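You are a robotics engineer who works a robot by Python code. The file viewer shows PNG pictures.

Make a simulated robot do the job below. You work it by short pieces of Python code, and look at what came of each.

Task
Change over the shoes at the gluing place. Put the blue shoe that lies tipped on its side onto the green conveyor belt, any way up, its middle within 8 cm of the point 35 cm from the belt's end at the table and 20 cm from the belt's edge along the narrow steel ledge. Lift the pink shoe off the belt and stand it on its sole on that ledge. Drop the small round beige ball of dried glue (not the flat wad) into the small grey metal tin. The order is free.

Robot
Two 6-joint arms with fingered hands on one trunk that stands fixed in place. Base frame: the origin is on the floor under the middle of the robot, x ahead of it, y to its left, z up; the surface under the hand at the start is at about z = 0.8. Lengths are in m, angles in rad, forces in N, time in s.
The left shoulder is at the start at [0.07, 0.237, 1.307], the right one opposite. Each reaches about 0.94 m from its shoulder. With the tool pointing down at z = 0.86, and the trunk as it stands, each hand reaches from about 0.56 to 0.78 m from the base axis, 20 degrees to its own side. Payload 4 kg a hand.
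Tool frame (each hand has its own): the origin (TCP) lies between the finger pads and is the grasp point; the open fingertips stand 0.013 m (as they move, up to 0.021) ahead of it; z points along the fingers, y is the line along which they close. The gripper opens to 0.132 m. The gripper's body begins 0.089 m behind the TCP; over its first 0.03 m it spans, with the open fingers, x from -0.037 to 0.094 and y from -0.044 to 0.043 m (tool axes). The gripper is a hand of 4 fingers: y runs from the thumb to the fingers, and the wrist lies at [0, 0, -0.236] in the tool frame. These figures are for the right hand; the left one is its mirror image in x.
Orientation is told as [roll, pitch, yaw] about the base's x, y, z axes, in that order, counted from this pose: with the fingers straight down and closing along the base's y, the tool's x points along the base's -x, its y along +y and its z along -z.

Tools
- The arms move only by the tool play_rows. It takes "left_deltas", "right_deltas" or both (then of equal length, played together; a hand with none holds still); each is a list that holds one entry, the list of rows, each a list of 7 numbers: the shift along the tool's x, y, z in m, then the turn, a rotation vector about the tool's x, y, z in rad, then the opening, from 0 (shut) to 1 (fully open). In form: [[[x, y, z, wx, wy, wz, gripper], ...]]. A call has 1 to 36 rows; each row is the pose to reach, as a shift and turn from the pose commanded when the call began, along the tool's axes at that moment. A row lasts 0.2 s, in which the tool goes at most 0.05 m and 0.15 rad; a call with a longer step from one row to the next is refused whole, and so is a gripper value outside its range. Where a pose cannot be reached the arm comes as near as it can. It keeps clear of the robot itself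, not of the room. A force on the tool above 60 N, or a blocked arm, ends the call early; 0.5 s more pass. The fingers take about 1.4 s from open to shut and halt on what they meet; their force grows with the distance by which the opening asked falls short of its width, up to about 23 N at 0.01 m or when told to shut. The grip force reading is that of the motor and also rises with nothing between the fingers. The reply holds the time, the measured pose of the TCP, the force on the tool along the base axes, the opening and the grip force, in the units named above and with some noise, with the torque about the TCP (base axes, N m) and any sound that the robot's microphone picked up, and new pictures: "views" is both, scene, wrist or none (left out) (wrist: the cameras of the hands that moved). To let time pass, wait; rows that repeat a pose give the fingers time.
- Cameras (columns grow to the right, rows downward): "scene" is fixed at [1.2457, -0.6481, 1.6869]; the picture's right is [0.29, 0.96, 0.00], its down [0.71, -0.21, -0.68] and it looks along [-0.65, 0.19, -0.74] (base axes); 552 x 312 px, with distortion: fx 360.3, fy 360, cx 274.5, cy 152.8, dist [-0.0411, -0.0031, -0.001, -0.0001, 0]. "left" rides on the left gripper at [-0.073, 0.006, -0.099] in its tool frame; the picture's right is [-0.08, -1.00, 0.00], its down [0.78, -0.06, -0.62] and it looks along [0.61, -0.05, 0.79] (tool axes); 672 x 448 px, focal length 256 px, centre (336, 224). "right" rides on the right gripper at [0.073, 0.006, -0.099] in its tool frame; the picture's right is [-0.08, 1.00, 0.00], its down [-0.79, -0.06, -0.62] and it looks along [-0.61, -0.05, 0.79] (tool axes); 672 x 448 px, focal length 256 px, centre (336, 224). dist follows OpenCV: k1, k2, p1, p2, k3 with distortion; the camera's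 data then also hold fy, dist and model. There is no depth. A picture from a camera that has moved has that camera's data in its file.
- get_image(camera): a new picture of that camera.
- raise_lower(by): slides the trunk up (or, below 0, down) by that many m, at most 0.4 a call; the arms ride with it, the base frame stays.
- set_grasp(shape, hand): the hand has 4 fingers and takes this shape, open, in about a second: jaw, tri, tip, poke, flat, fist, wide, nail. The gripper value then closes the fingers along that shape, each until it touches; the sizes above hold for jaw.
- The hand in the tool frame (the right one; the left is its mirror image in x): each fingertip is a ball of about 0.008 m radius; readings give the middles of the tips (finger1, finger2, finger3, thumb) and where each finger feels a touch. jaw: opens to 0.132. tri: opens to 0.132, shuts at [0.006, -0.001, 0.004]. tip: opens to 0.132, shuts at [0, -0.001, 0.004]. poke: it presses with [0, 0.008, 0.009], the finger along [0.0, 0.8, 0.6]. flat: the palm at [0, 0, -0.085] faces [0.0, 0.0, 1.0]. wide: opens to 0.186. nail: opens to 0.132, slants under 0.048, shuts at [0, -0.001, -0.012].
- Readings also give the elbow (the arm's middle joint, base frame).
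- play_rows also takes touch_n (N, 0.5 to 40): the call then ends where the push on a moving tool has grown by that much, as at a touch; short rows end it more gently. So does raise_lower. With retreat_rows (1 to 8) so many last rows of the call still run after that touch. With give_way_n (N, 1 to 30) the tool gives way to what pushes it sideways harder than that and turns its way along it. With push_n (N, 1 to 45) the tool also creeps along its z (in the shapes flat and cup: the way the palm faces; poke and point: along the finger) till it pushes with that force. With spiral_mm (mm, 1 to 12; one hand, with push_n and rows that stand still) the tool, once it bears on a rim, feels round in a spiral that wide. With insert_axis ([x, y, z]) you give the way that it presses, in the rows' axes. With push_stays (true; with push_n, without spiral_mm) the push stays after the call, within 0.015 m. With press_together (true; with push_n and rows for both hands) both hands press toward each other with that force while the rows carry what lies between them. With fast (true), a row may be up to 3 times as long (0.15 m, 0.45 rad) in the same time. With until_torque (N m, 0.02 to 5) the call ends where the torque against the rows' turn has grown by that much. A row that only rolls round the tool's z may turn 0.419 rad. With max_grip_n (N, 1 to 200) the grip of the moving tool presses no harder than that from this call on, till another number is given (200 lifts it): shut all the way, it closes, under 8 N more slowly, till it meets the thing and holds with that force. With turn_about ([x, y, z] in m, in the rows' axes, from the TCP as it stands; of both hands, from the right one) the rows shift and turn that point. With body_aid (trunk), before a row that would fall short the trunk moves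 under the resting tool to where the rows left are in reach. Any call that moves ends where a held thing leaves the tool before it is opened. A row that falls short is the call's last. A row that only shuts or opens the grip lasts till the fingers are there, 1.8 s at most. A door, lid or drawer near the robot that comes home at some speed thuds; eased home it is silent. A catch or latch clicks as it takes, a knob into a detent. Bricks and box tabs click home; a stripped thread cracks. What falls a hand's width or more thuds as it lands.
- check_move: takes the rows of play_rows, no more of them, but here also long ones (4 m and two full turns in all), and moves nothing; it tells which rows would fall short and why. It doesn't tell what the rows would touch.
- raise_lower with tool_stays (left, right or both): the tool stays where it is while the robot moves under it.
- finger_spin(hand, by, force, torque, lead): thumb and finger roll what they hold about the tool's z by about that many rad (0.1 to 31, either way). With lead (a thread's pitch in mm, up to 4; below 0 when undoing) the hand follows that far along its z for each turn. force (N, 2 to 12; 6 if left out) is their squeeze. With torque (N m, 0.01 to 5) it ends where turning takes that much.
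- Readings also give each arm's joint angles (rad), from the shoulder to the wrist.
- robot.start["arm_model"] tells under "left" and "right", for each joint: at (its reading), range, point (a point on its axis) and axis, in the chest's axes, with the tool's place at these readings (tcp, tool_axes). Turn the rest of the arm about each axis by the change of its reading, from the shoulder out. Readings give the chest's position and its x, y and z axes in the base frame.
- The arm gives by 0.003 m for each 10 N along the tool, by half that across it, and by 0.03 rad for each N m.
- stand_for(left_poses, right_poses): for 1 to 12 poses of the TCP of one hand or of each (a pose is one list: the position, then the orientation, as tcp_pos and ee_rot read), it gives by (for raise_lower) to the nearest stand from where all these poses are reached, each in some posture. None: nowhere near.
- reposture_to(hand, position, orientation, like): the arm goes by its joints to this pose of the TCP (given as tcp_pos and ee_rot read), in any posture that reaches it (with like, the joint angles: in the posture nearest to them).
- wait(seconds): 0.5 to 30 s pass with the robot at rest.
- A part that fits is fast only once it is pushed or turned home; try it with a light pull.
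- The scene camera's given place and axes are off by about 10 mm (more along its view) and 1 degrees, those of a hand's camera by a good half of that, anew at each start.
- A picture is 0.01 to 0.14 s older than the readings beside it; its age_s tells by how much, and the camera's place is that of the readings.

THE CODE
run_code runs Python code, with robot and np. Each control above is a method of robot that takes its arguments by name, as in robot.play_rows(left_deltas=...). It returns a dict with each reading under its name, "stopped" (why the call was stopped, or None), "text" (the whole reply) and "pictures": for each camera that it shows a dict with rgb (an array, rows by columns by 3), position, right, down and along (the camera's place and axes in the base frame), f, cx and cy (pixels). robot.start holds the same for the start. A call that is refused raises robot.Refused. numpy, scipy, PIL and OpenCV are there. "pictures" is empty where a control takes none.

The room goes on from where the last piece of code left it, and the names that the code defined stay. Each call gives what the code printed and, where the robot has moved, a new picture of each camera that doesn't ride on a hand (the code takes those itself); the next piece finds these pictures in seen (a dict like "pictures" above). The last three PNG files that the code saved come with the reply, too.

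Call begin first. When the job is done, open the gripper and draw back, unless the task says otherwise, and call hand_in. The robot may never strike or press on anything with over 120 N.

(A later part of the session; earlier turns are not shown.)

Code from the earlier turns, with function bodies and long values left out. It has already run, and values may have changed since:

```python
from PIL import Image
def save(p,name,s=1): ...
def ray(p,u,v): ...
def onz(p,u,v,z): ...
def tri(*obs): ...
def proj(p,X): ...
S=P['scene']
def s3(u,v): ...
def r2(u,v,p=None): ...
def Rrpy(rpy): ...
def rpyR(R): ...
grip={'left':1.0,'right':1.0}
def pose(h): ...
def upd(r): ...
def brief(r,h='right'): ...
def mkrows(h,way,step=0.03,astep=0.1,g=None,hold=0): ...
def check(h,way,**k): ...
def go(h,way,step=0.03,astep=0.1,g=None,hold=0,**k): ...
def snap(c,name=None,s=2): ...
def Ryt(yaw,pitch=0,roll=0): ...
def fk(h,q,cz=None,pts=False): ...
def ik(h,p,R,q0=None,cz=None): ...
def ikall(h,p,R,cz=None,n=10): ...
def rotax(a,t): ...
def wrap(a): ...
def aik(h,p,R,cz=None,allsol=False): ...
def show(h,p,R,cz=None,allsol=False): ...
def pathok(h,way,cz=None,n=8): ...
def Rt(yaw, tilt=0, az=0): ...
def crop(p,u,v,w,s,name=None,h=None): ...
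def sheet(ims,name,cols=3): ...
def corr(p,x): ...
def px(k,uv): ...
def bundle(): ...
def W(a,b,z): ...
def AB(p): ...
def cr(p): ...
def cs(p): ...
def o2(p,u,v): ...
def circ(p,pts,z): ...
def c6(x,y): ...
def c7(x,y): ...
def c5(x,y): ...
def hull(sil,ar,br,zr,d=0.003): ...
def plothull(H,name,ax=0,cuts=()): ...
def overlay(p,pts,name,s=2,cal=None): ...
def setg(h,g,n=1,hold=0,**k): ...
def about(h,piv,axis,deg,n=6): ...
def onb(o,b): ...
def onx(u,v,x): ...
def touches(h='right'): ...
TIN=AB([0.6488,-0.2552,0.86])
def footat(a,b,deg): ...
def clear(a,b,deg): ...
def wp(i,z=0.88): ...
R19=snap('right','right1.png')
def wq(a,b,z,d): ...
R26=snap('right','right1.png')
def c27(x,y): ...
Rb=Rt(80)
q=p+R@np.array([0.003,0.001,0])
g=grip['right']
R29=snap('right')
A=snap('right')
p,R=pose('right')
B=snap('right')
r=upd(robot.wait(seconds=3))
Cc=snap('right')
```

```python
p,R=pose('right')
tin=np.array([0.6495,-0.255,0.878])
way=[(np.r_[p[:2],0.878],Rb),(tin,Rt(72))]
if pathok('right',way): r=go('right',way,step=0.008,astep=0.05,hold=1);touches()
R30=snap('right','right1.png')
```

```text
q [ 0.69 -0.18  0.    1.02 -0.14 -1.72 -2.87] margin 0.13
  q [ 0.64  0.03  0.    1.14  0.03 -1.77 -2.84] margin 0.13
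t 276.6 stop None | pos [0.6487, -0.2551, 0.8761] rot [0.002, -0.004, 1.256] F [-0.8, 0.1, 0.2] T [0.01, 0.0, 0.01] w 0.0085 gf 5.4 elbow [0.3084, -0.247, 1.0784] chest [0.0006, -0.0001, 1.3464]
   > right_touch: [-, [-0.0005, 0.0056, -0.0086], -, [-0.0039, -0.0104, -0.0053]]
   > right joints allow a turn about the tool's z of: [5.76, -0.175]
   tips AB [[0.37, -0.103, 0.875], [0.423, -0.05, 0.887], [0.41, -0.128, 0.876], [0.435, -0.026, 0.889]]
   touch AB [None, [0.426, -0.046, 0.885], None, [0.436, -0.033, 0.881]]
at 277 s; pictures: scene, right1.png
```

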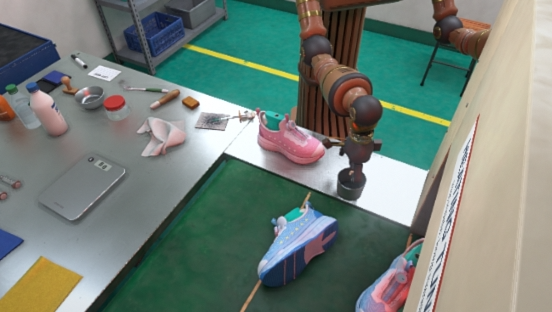

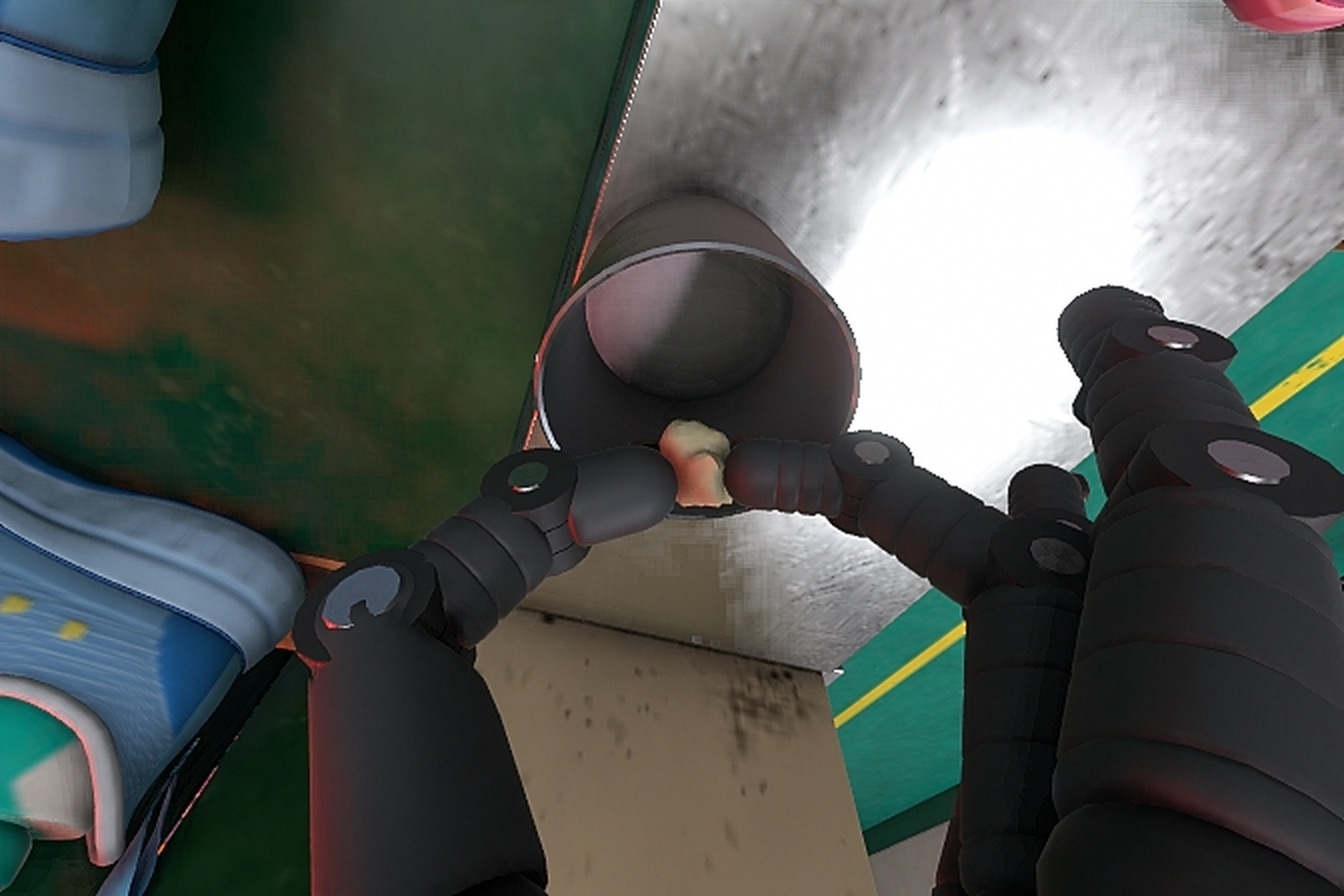

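```python
print(circ(R30,[(535,380),(700,243),(860,375),(700,517),(590,283),(810,285),(553,445)],0.86))
p,R=pose('right')
r=go('right',[(np.r_[p[:2],0.864],R)],step=0.003,touch_n=2.5)
grip['right']=0.06
setg('right',0.22,4,3)
p,R=pose('right')
r=go('right',[(np.r_[p[:2],0.90],R),(np.array([0.655,-0.23,0.94]),Rt(72,6,0))],step=0.01)
R31=snap('right','right1.png')
```

```text
(array([ 0.6493, -0.2534]), np.float64(0.04193547268297533))
t 278.1 stop None | pos [0.6483, -0.2546, 0.8655] rot [0.004, -0.004, 1.256] F [0.0, 1.1, -0.4] T [0.01, 0.01, 0.01] w 0.0085 gf 4.7 elbow [0.3051, -0.2496, 1.077] chest [0.0006, -0.0004, 1.3464]
   > right_touch: [-, [-0.001, 0.0059, -0.0082], -, [-0.0047, -0.0095, -0.0042]]
   > right joints allow a turn about the tool's z of: [5.76, -0.175]
t 280.6 stop None | pos [0.6485, -0.2545, 0.8657] rot [0.002, -0.004, 1.256] F [-1.0, -0.1, 0.9] T [0.0, 0.0, -0.02] w 0.0279 gf 0.1 elbow [0.3051, -0.2496, 1.077] chest [0.0006, -0.0003, 1.3464]
   > right joints allow a turn about the tool's z of: [5.76, -0.175]
   tips [[0.0228, 0.1021, -0.0122], [0.0001, 0.0222, -0.0104], [-0.0225, 0.1017, -0.0115], [-0.0002, -0.0241, -0.0123]]
t 282.9 stop None | pos [0.655, -0.2284, 0.9405] rot [-0.1, -0.028, 1.257] F [-0.7, 0.4, 0.7] T [0.0, 0.0, 0.01] w 0.0279 gf 0.1 elbow [0.3026, -0.2337, 1.0728] chest [0.0008, -0.0002, 1.3463]
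   > right joints allow a turn about the tool's z of: [5.76, -0.175]
at 283 s; pictures: scene, right1.png
```

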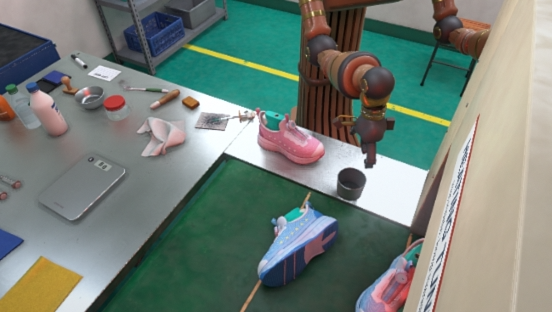

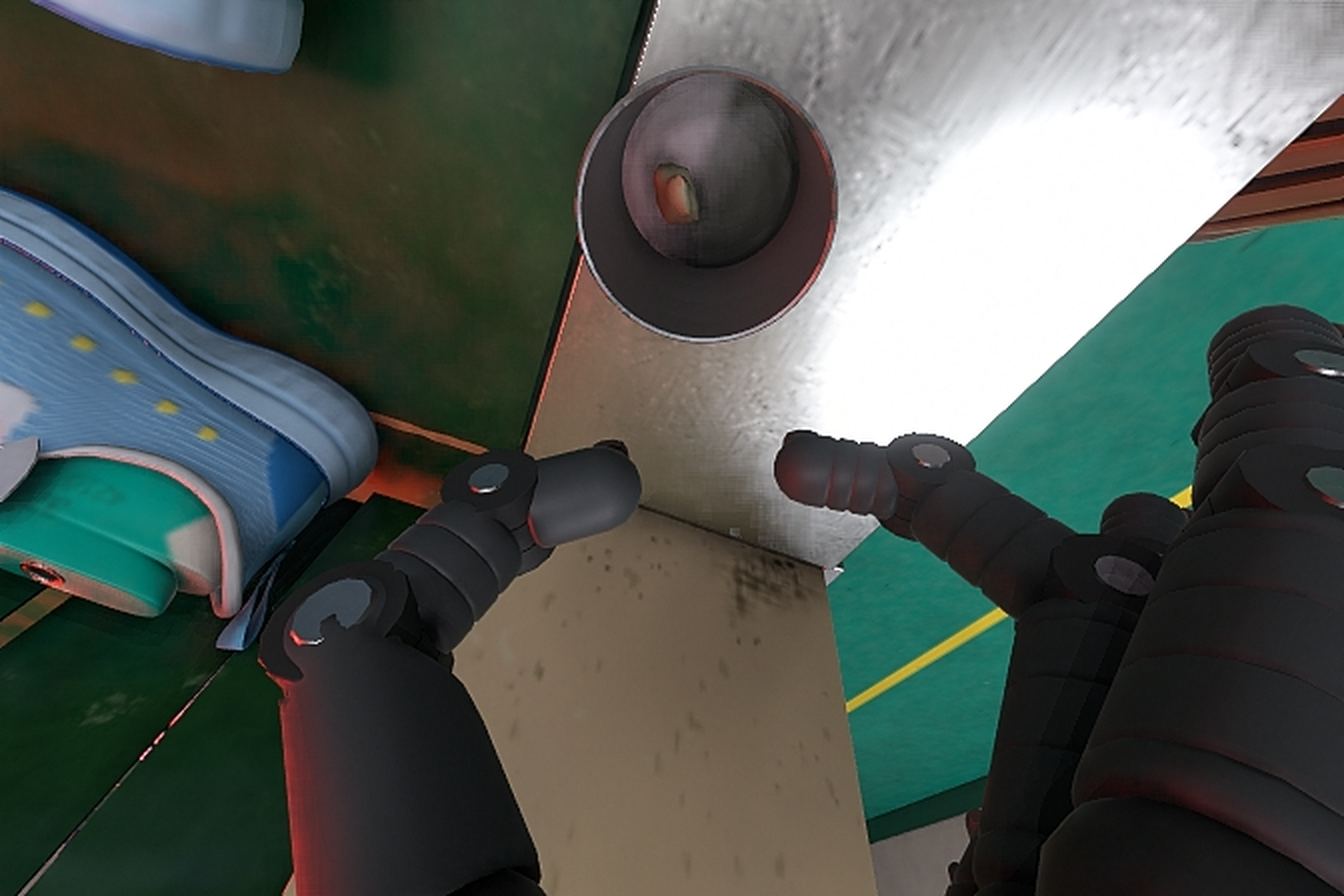

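```python
r=upd(robot.raise_lower(by=0.10));brief(r)
r=upd(robot.set_grasp(shape='jaw',hand='right'));grip['right']=1.0
way=[([0.58,-0.33,1.08],Rt(10,15,0)),([0.50,-0.42,1.11],Rt(-30,15,-15))]
if pathok('right',way): go('right',way,step=0.02,max_grip_n=200)
r=upd(robot.wait(seconds=5));brief(r)
R32=snap('right','right1.png');S2=snap('scene')
sheet([Image.fromarray(x['rgb']).resize((828,468),Image.LANCZOS) for x in (S,S2)]+[Image.fromarray(np.clip(np.abs(S['rgb'].astype(int)-S2['rgb'].astype(int))*3,0,255).astype(np.uint8)).resize((828,468))],'z.png',2)
```

```text
t 284.7 stop None | pos [0.6555, -0.2308, 1.0396] rot [-0.098, -0.028, 1.257] F [1.1, 0.4, -0.3] T [0.06, 0.03, 0.02] w 0.0279 gf 0.1 elbow [0.3021, -0.2281, 1.1723] chest [0.0018, 0.0003, 1.4464]
  q [ 0.36  0.31  0.    1.82  0.33 -1.91 -1.66] margin 0.09
  q [ 0.15  0.8   0.    2.04  0.76 -1.81 -0.73] margin 0.09
t 289.7 stop None | pos [0.5011, -0.4184, 1.1099] rot [0.071, -0.252, -0.535] F [-0.1, -0.1, -0.4] T [0.04, -0.01, 0.05] w 0.1314 gf 0.1 elbow [0.1394, -0.4903, 1.2019] chest [0.0002, -0.0002, 1.4466]
   > right joints allow a turn about the tool's z of: [3.665, -2.269]
t 294.7 stop None | pos [0.501, -0.4179, 1.1098] rot [0.073, -0.252, -0.533] F [0.1, 0.6, 1.1] T [0.01, 0.03, 0.01] w 0.1314 gf 0.1 elbow [0.1391, -0.491, 1.2005] chest [0.0005, 0.0, 1.4467]
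at 295 s; pictures: scene, right1.png, z.png
```

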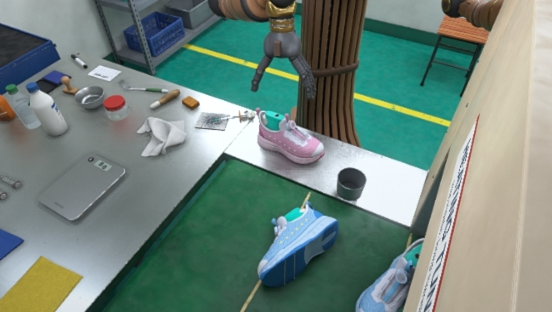

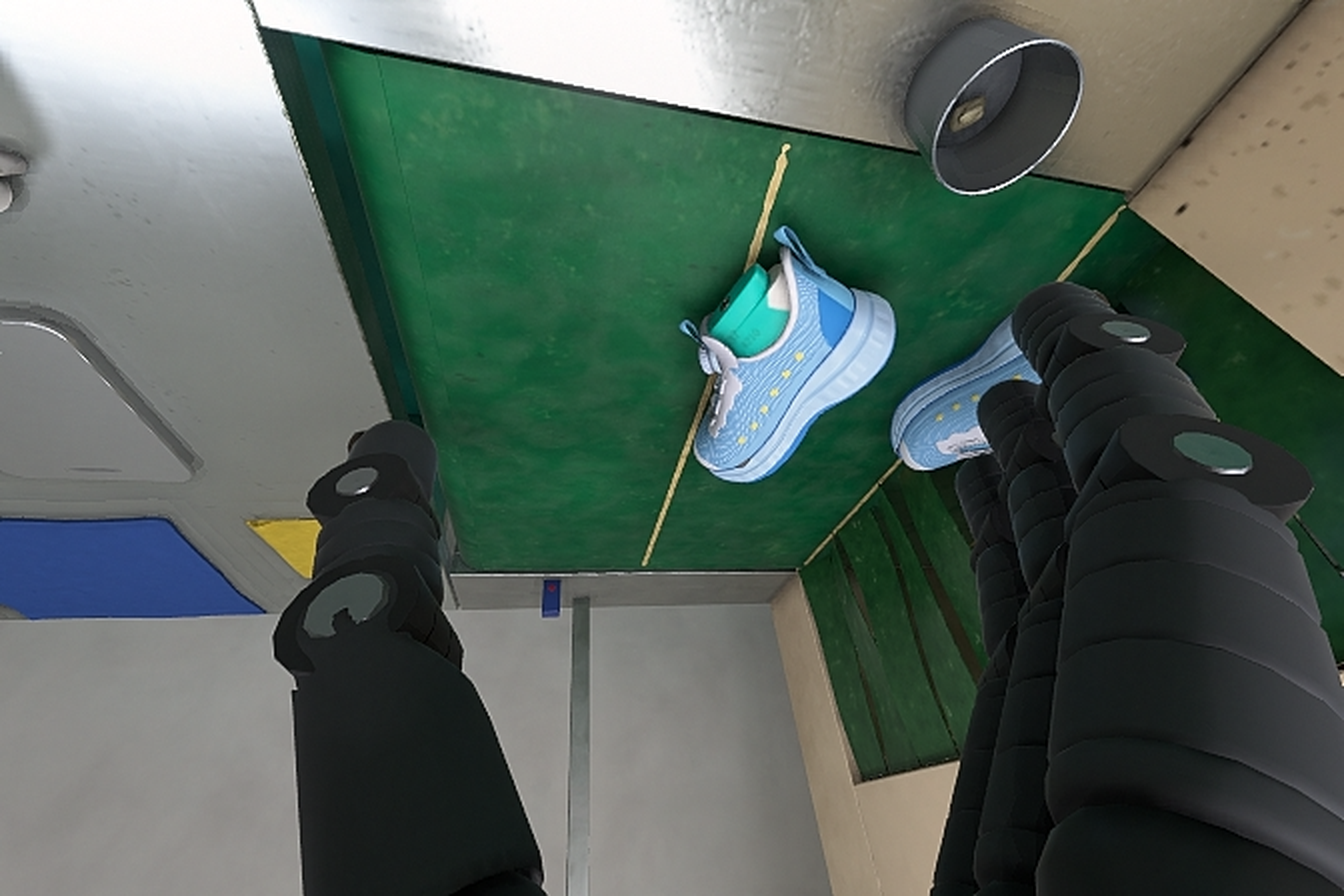

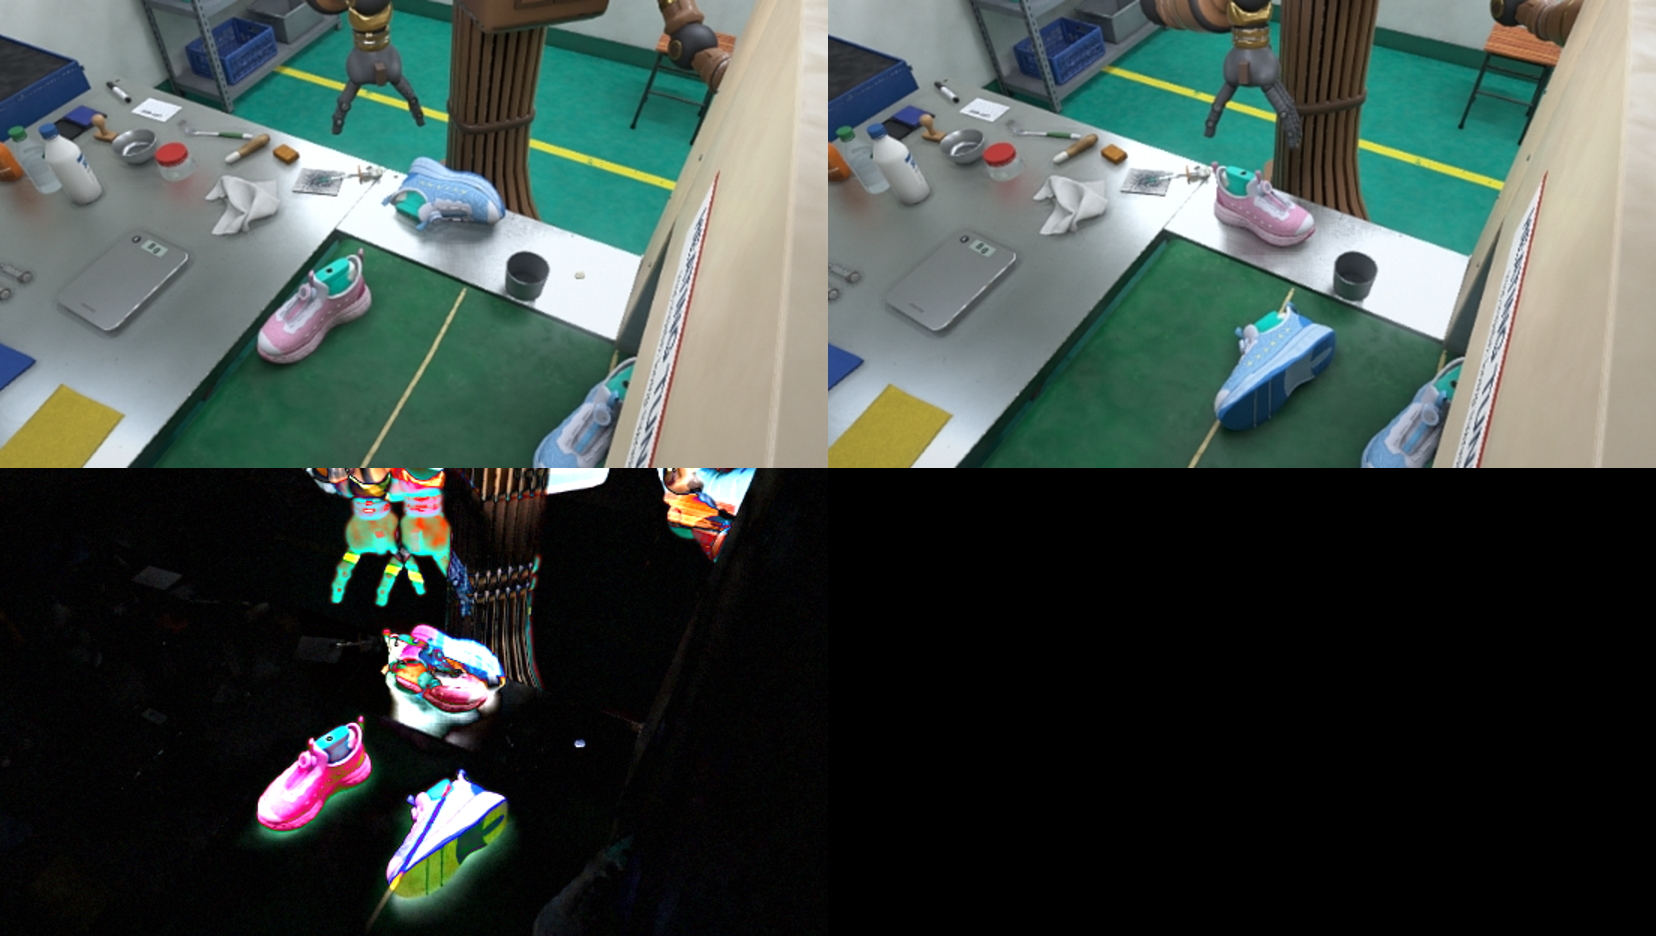

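```python
for a,b in [((743,401),(742,441)),((718,328),(764,409)),((700,290),(776,392)),((663,199),(799,357))]:
    X,_=tri(o2(R19,*a),o2(R32,*b));print('dot',AB(X),_)
print('belt end',AB(onz(*o2(R32,322,42),0.785)),'belt edge',AB(onz(*o2(R32,700,110),0.794)))
print('tin',circ(R32,[(933,160),(1045,40),(1083,85),(975,194),(975,72),(1040,160)],0.86))
```

```text
dot [0.3452 0.2394 0.8855] [0.0004, 0.0004]
dot [0.357  0.2035 0.8757] [0.0002, 0.0002]
dot [0.3604 0.182  0.875 ] [0.0006, 0.0006]
dot [0.3695 0.1454 0.8677] [0.0004, 0.0004]
belt end [0.0233 0.0071 0.785 ] belt edge [0.2563 0.0013 0.794 ]
tin (array([ 0.6473, -0.254 ]), np.float64(0.04176668225688027))
at 295 s; pictures: none, as the robot has not moved
```

Request:
hand_in()

```text
Handed in.
```

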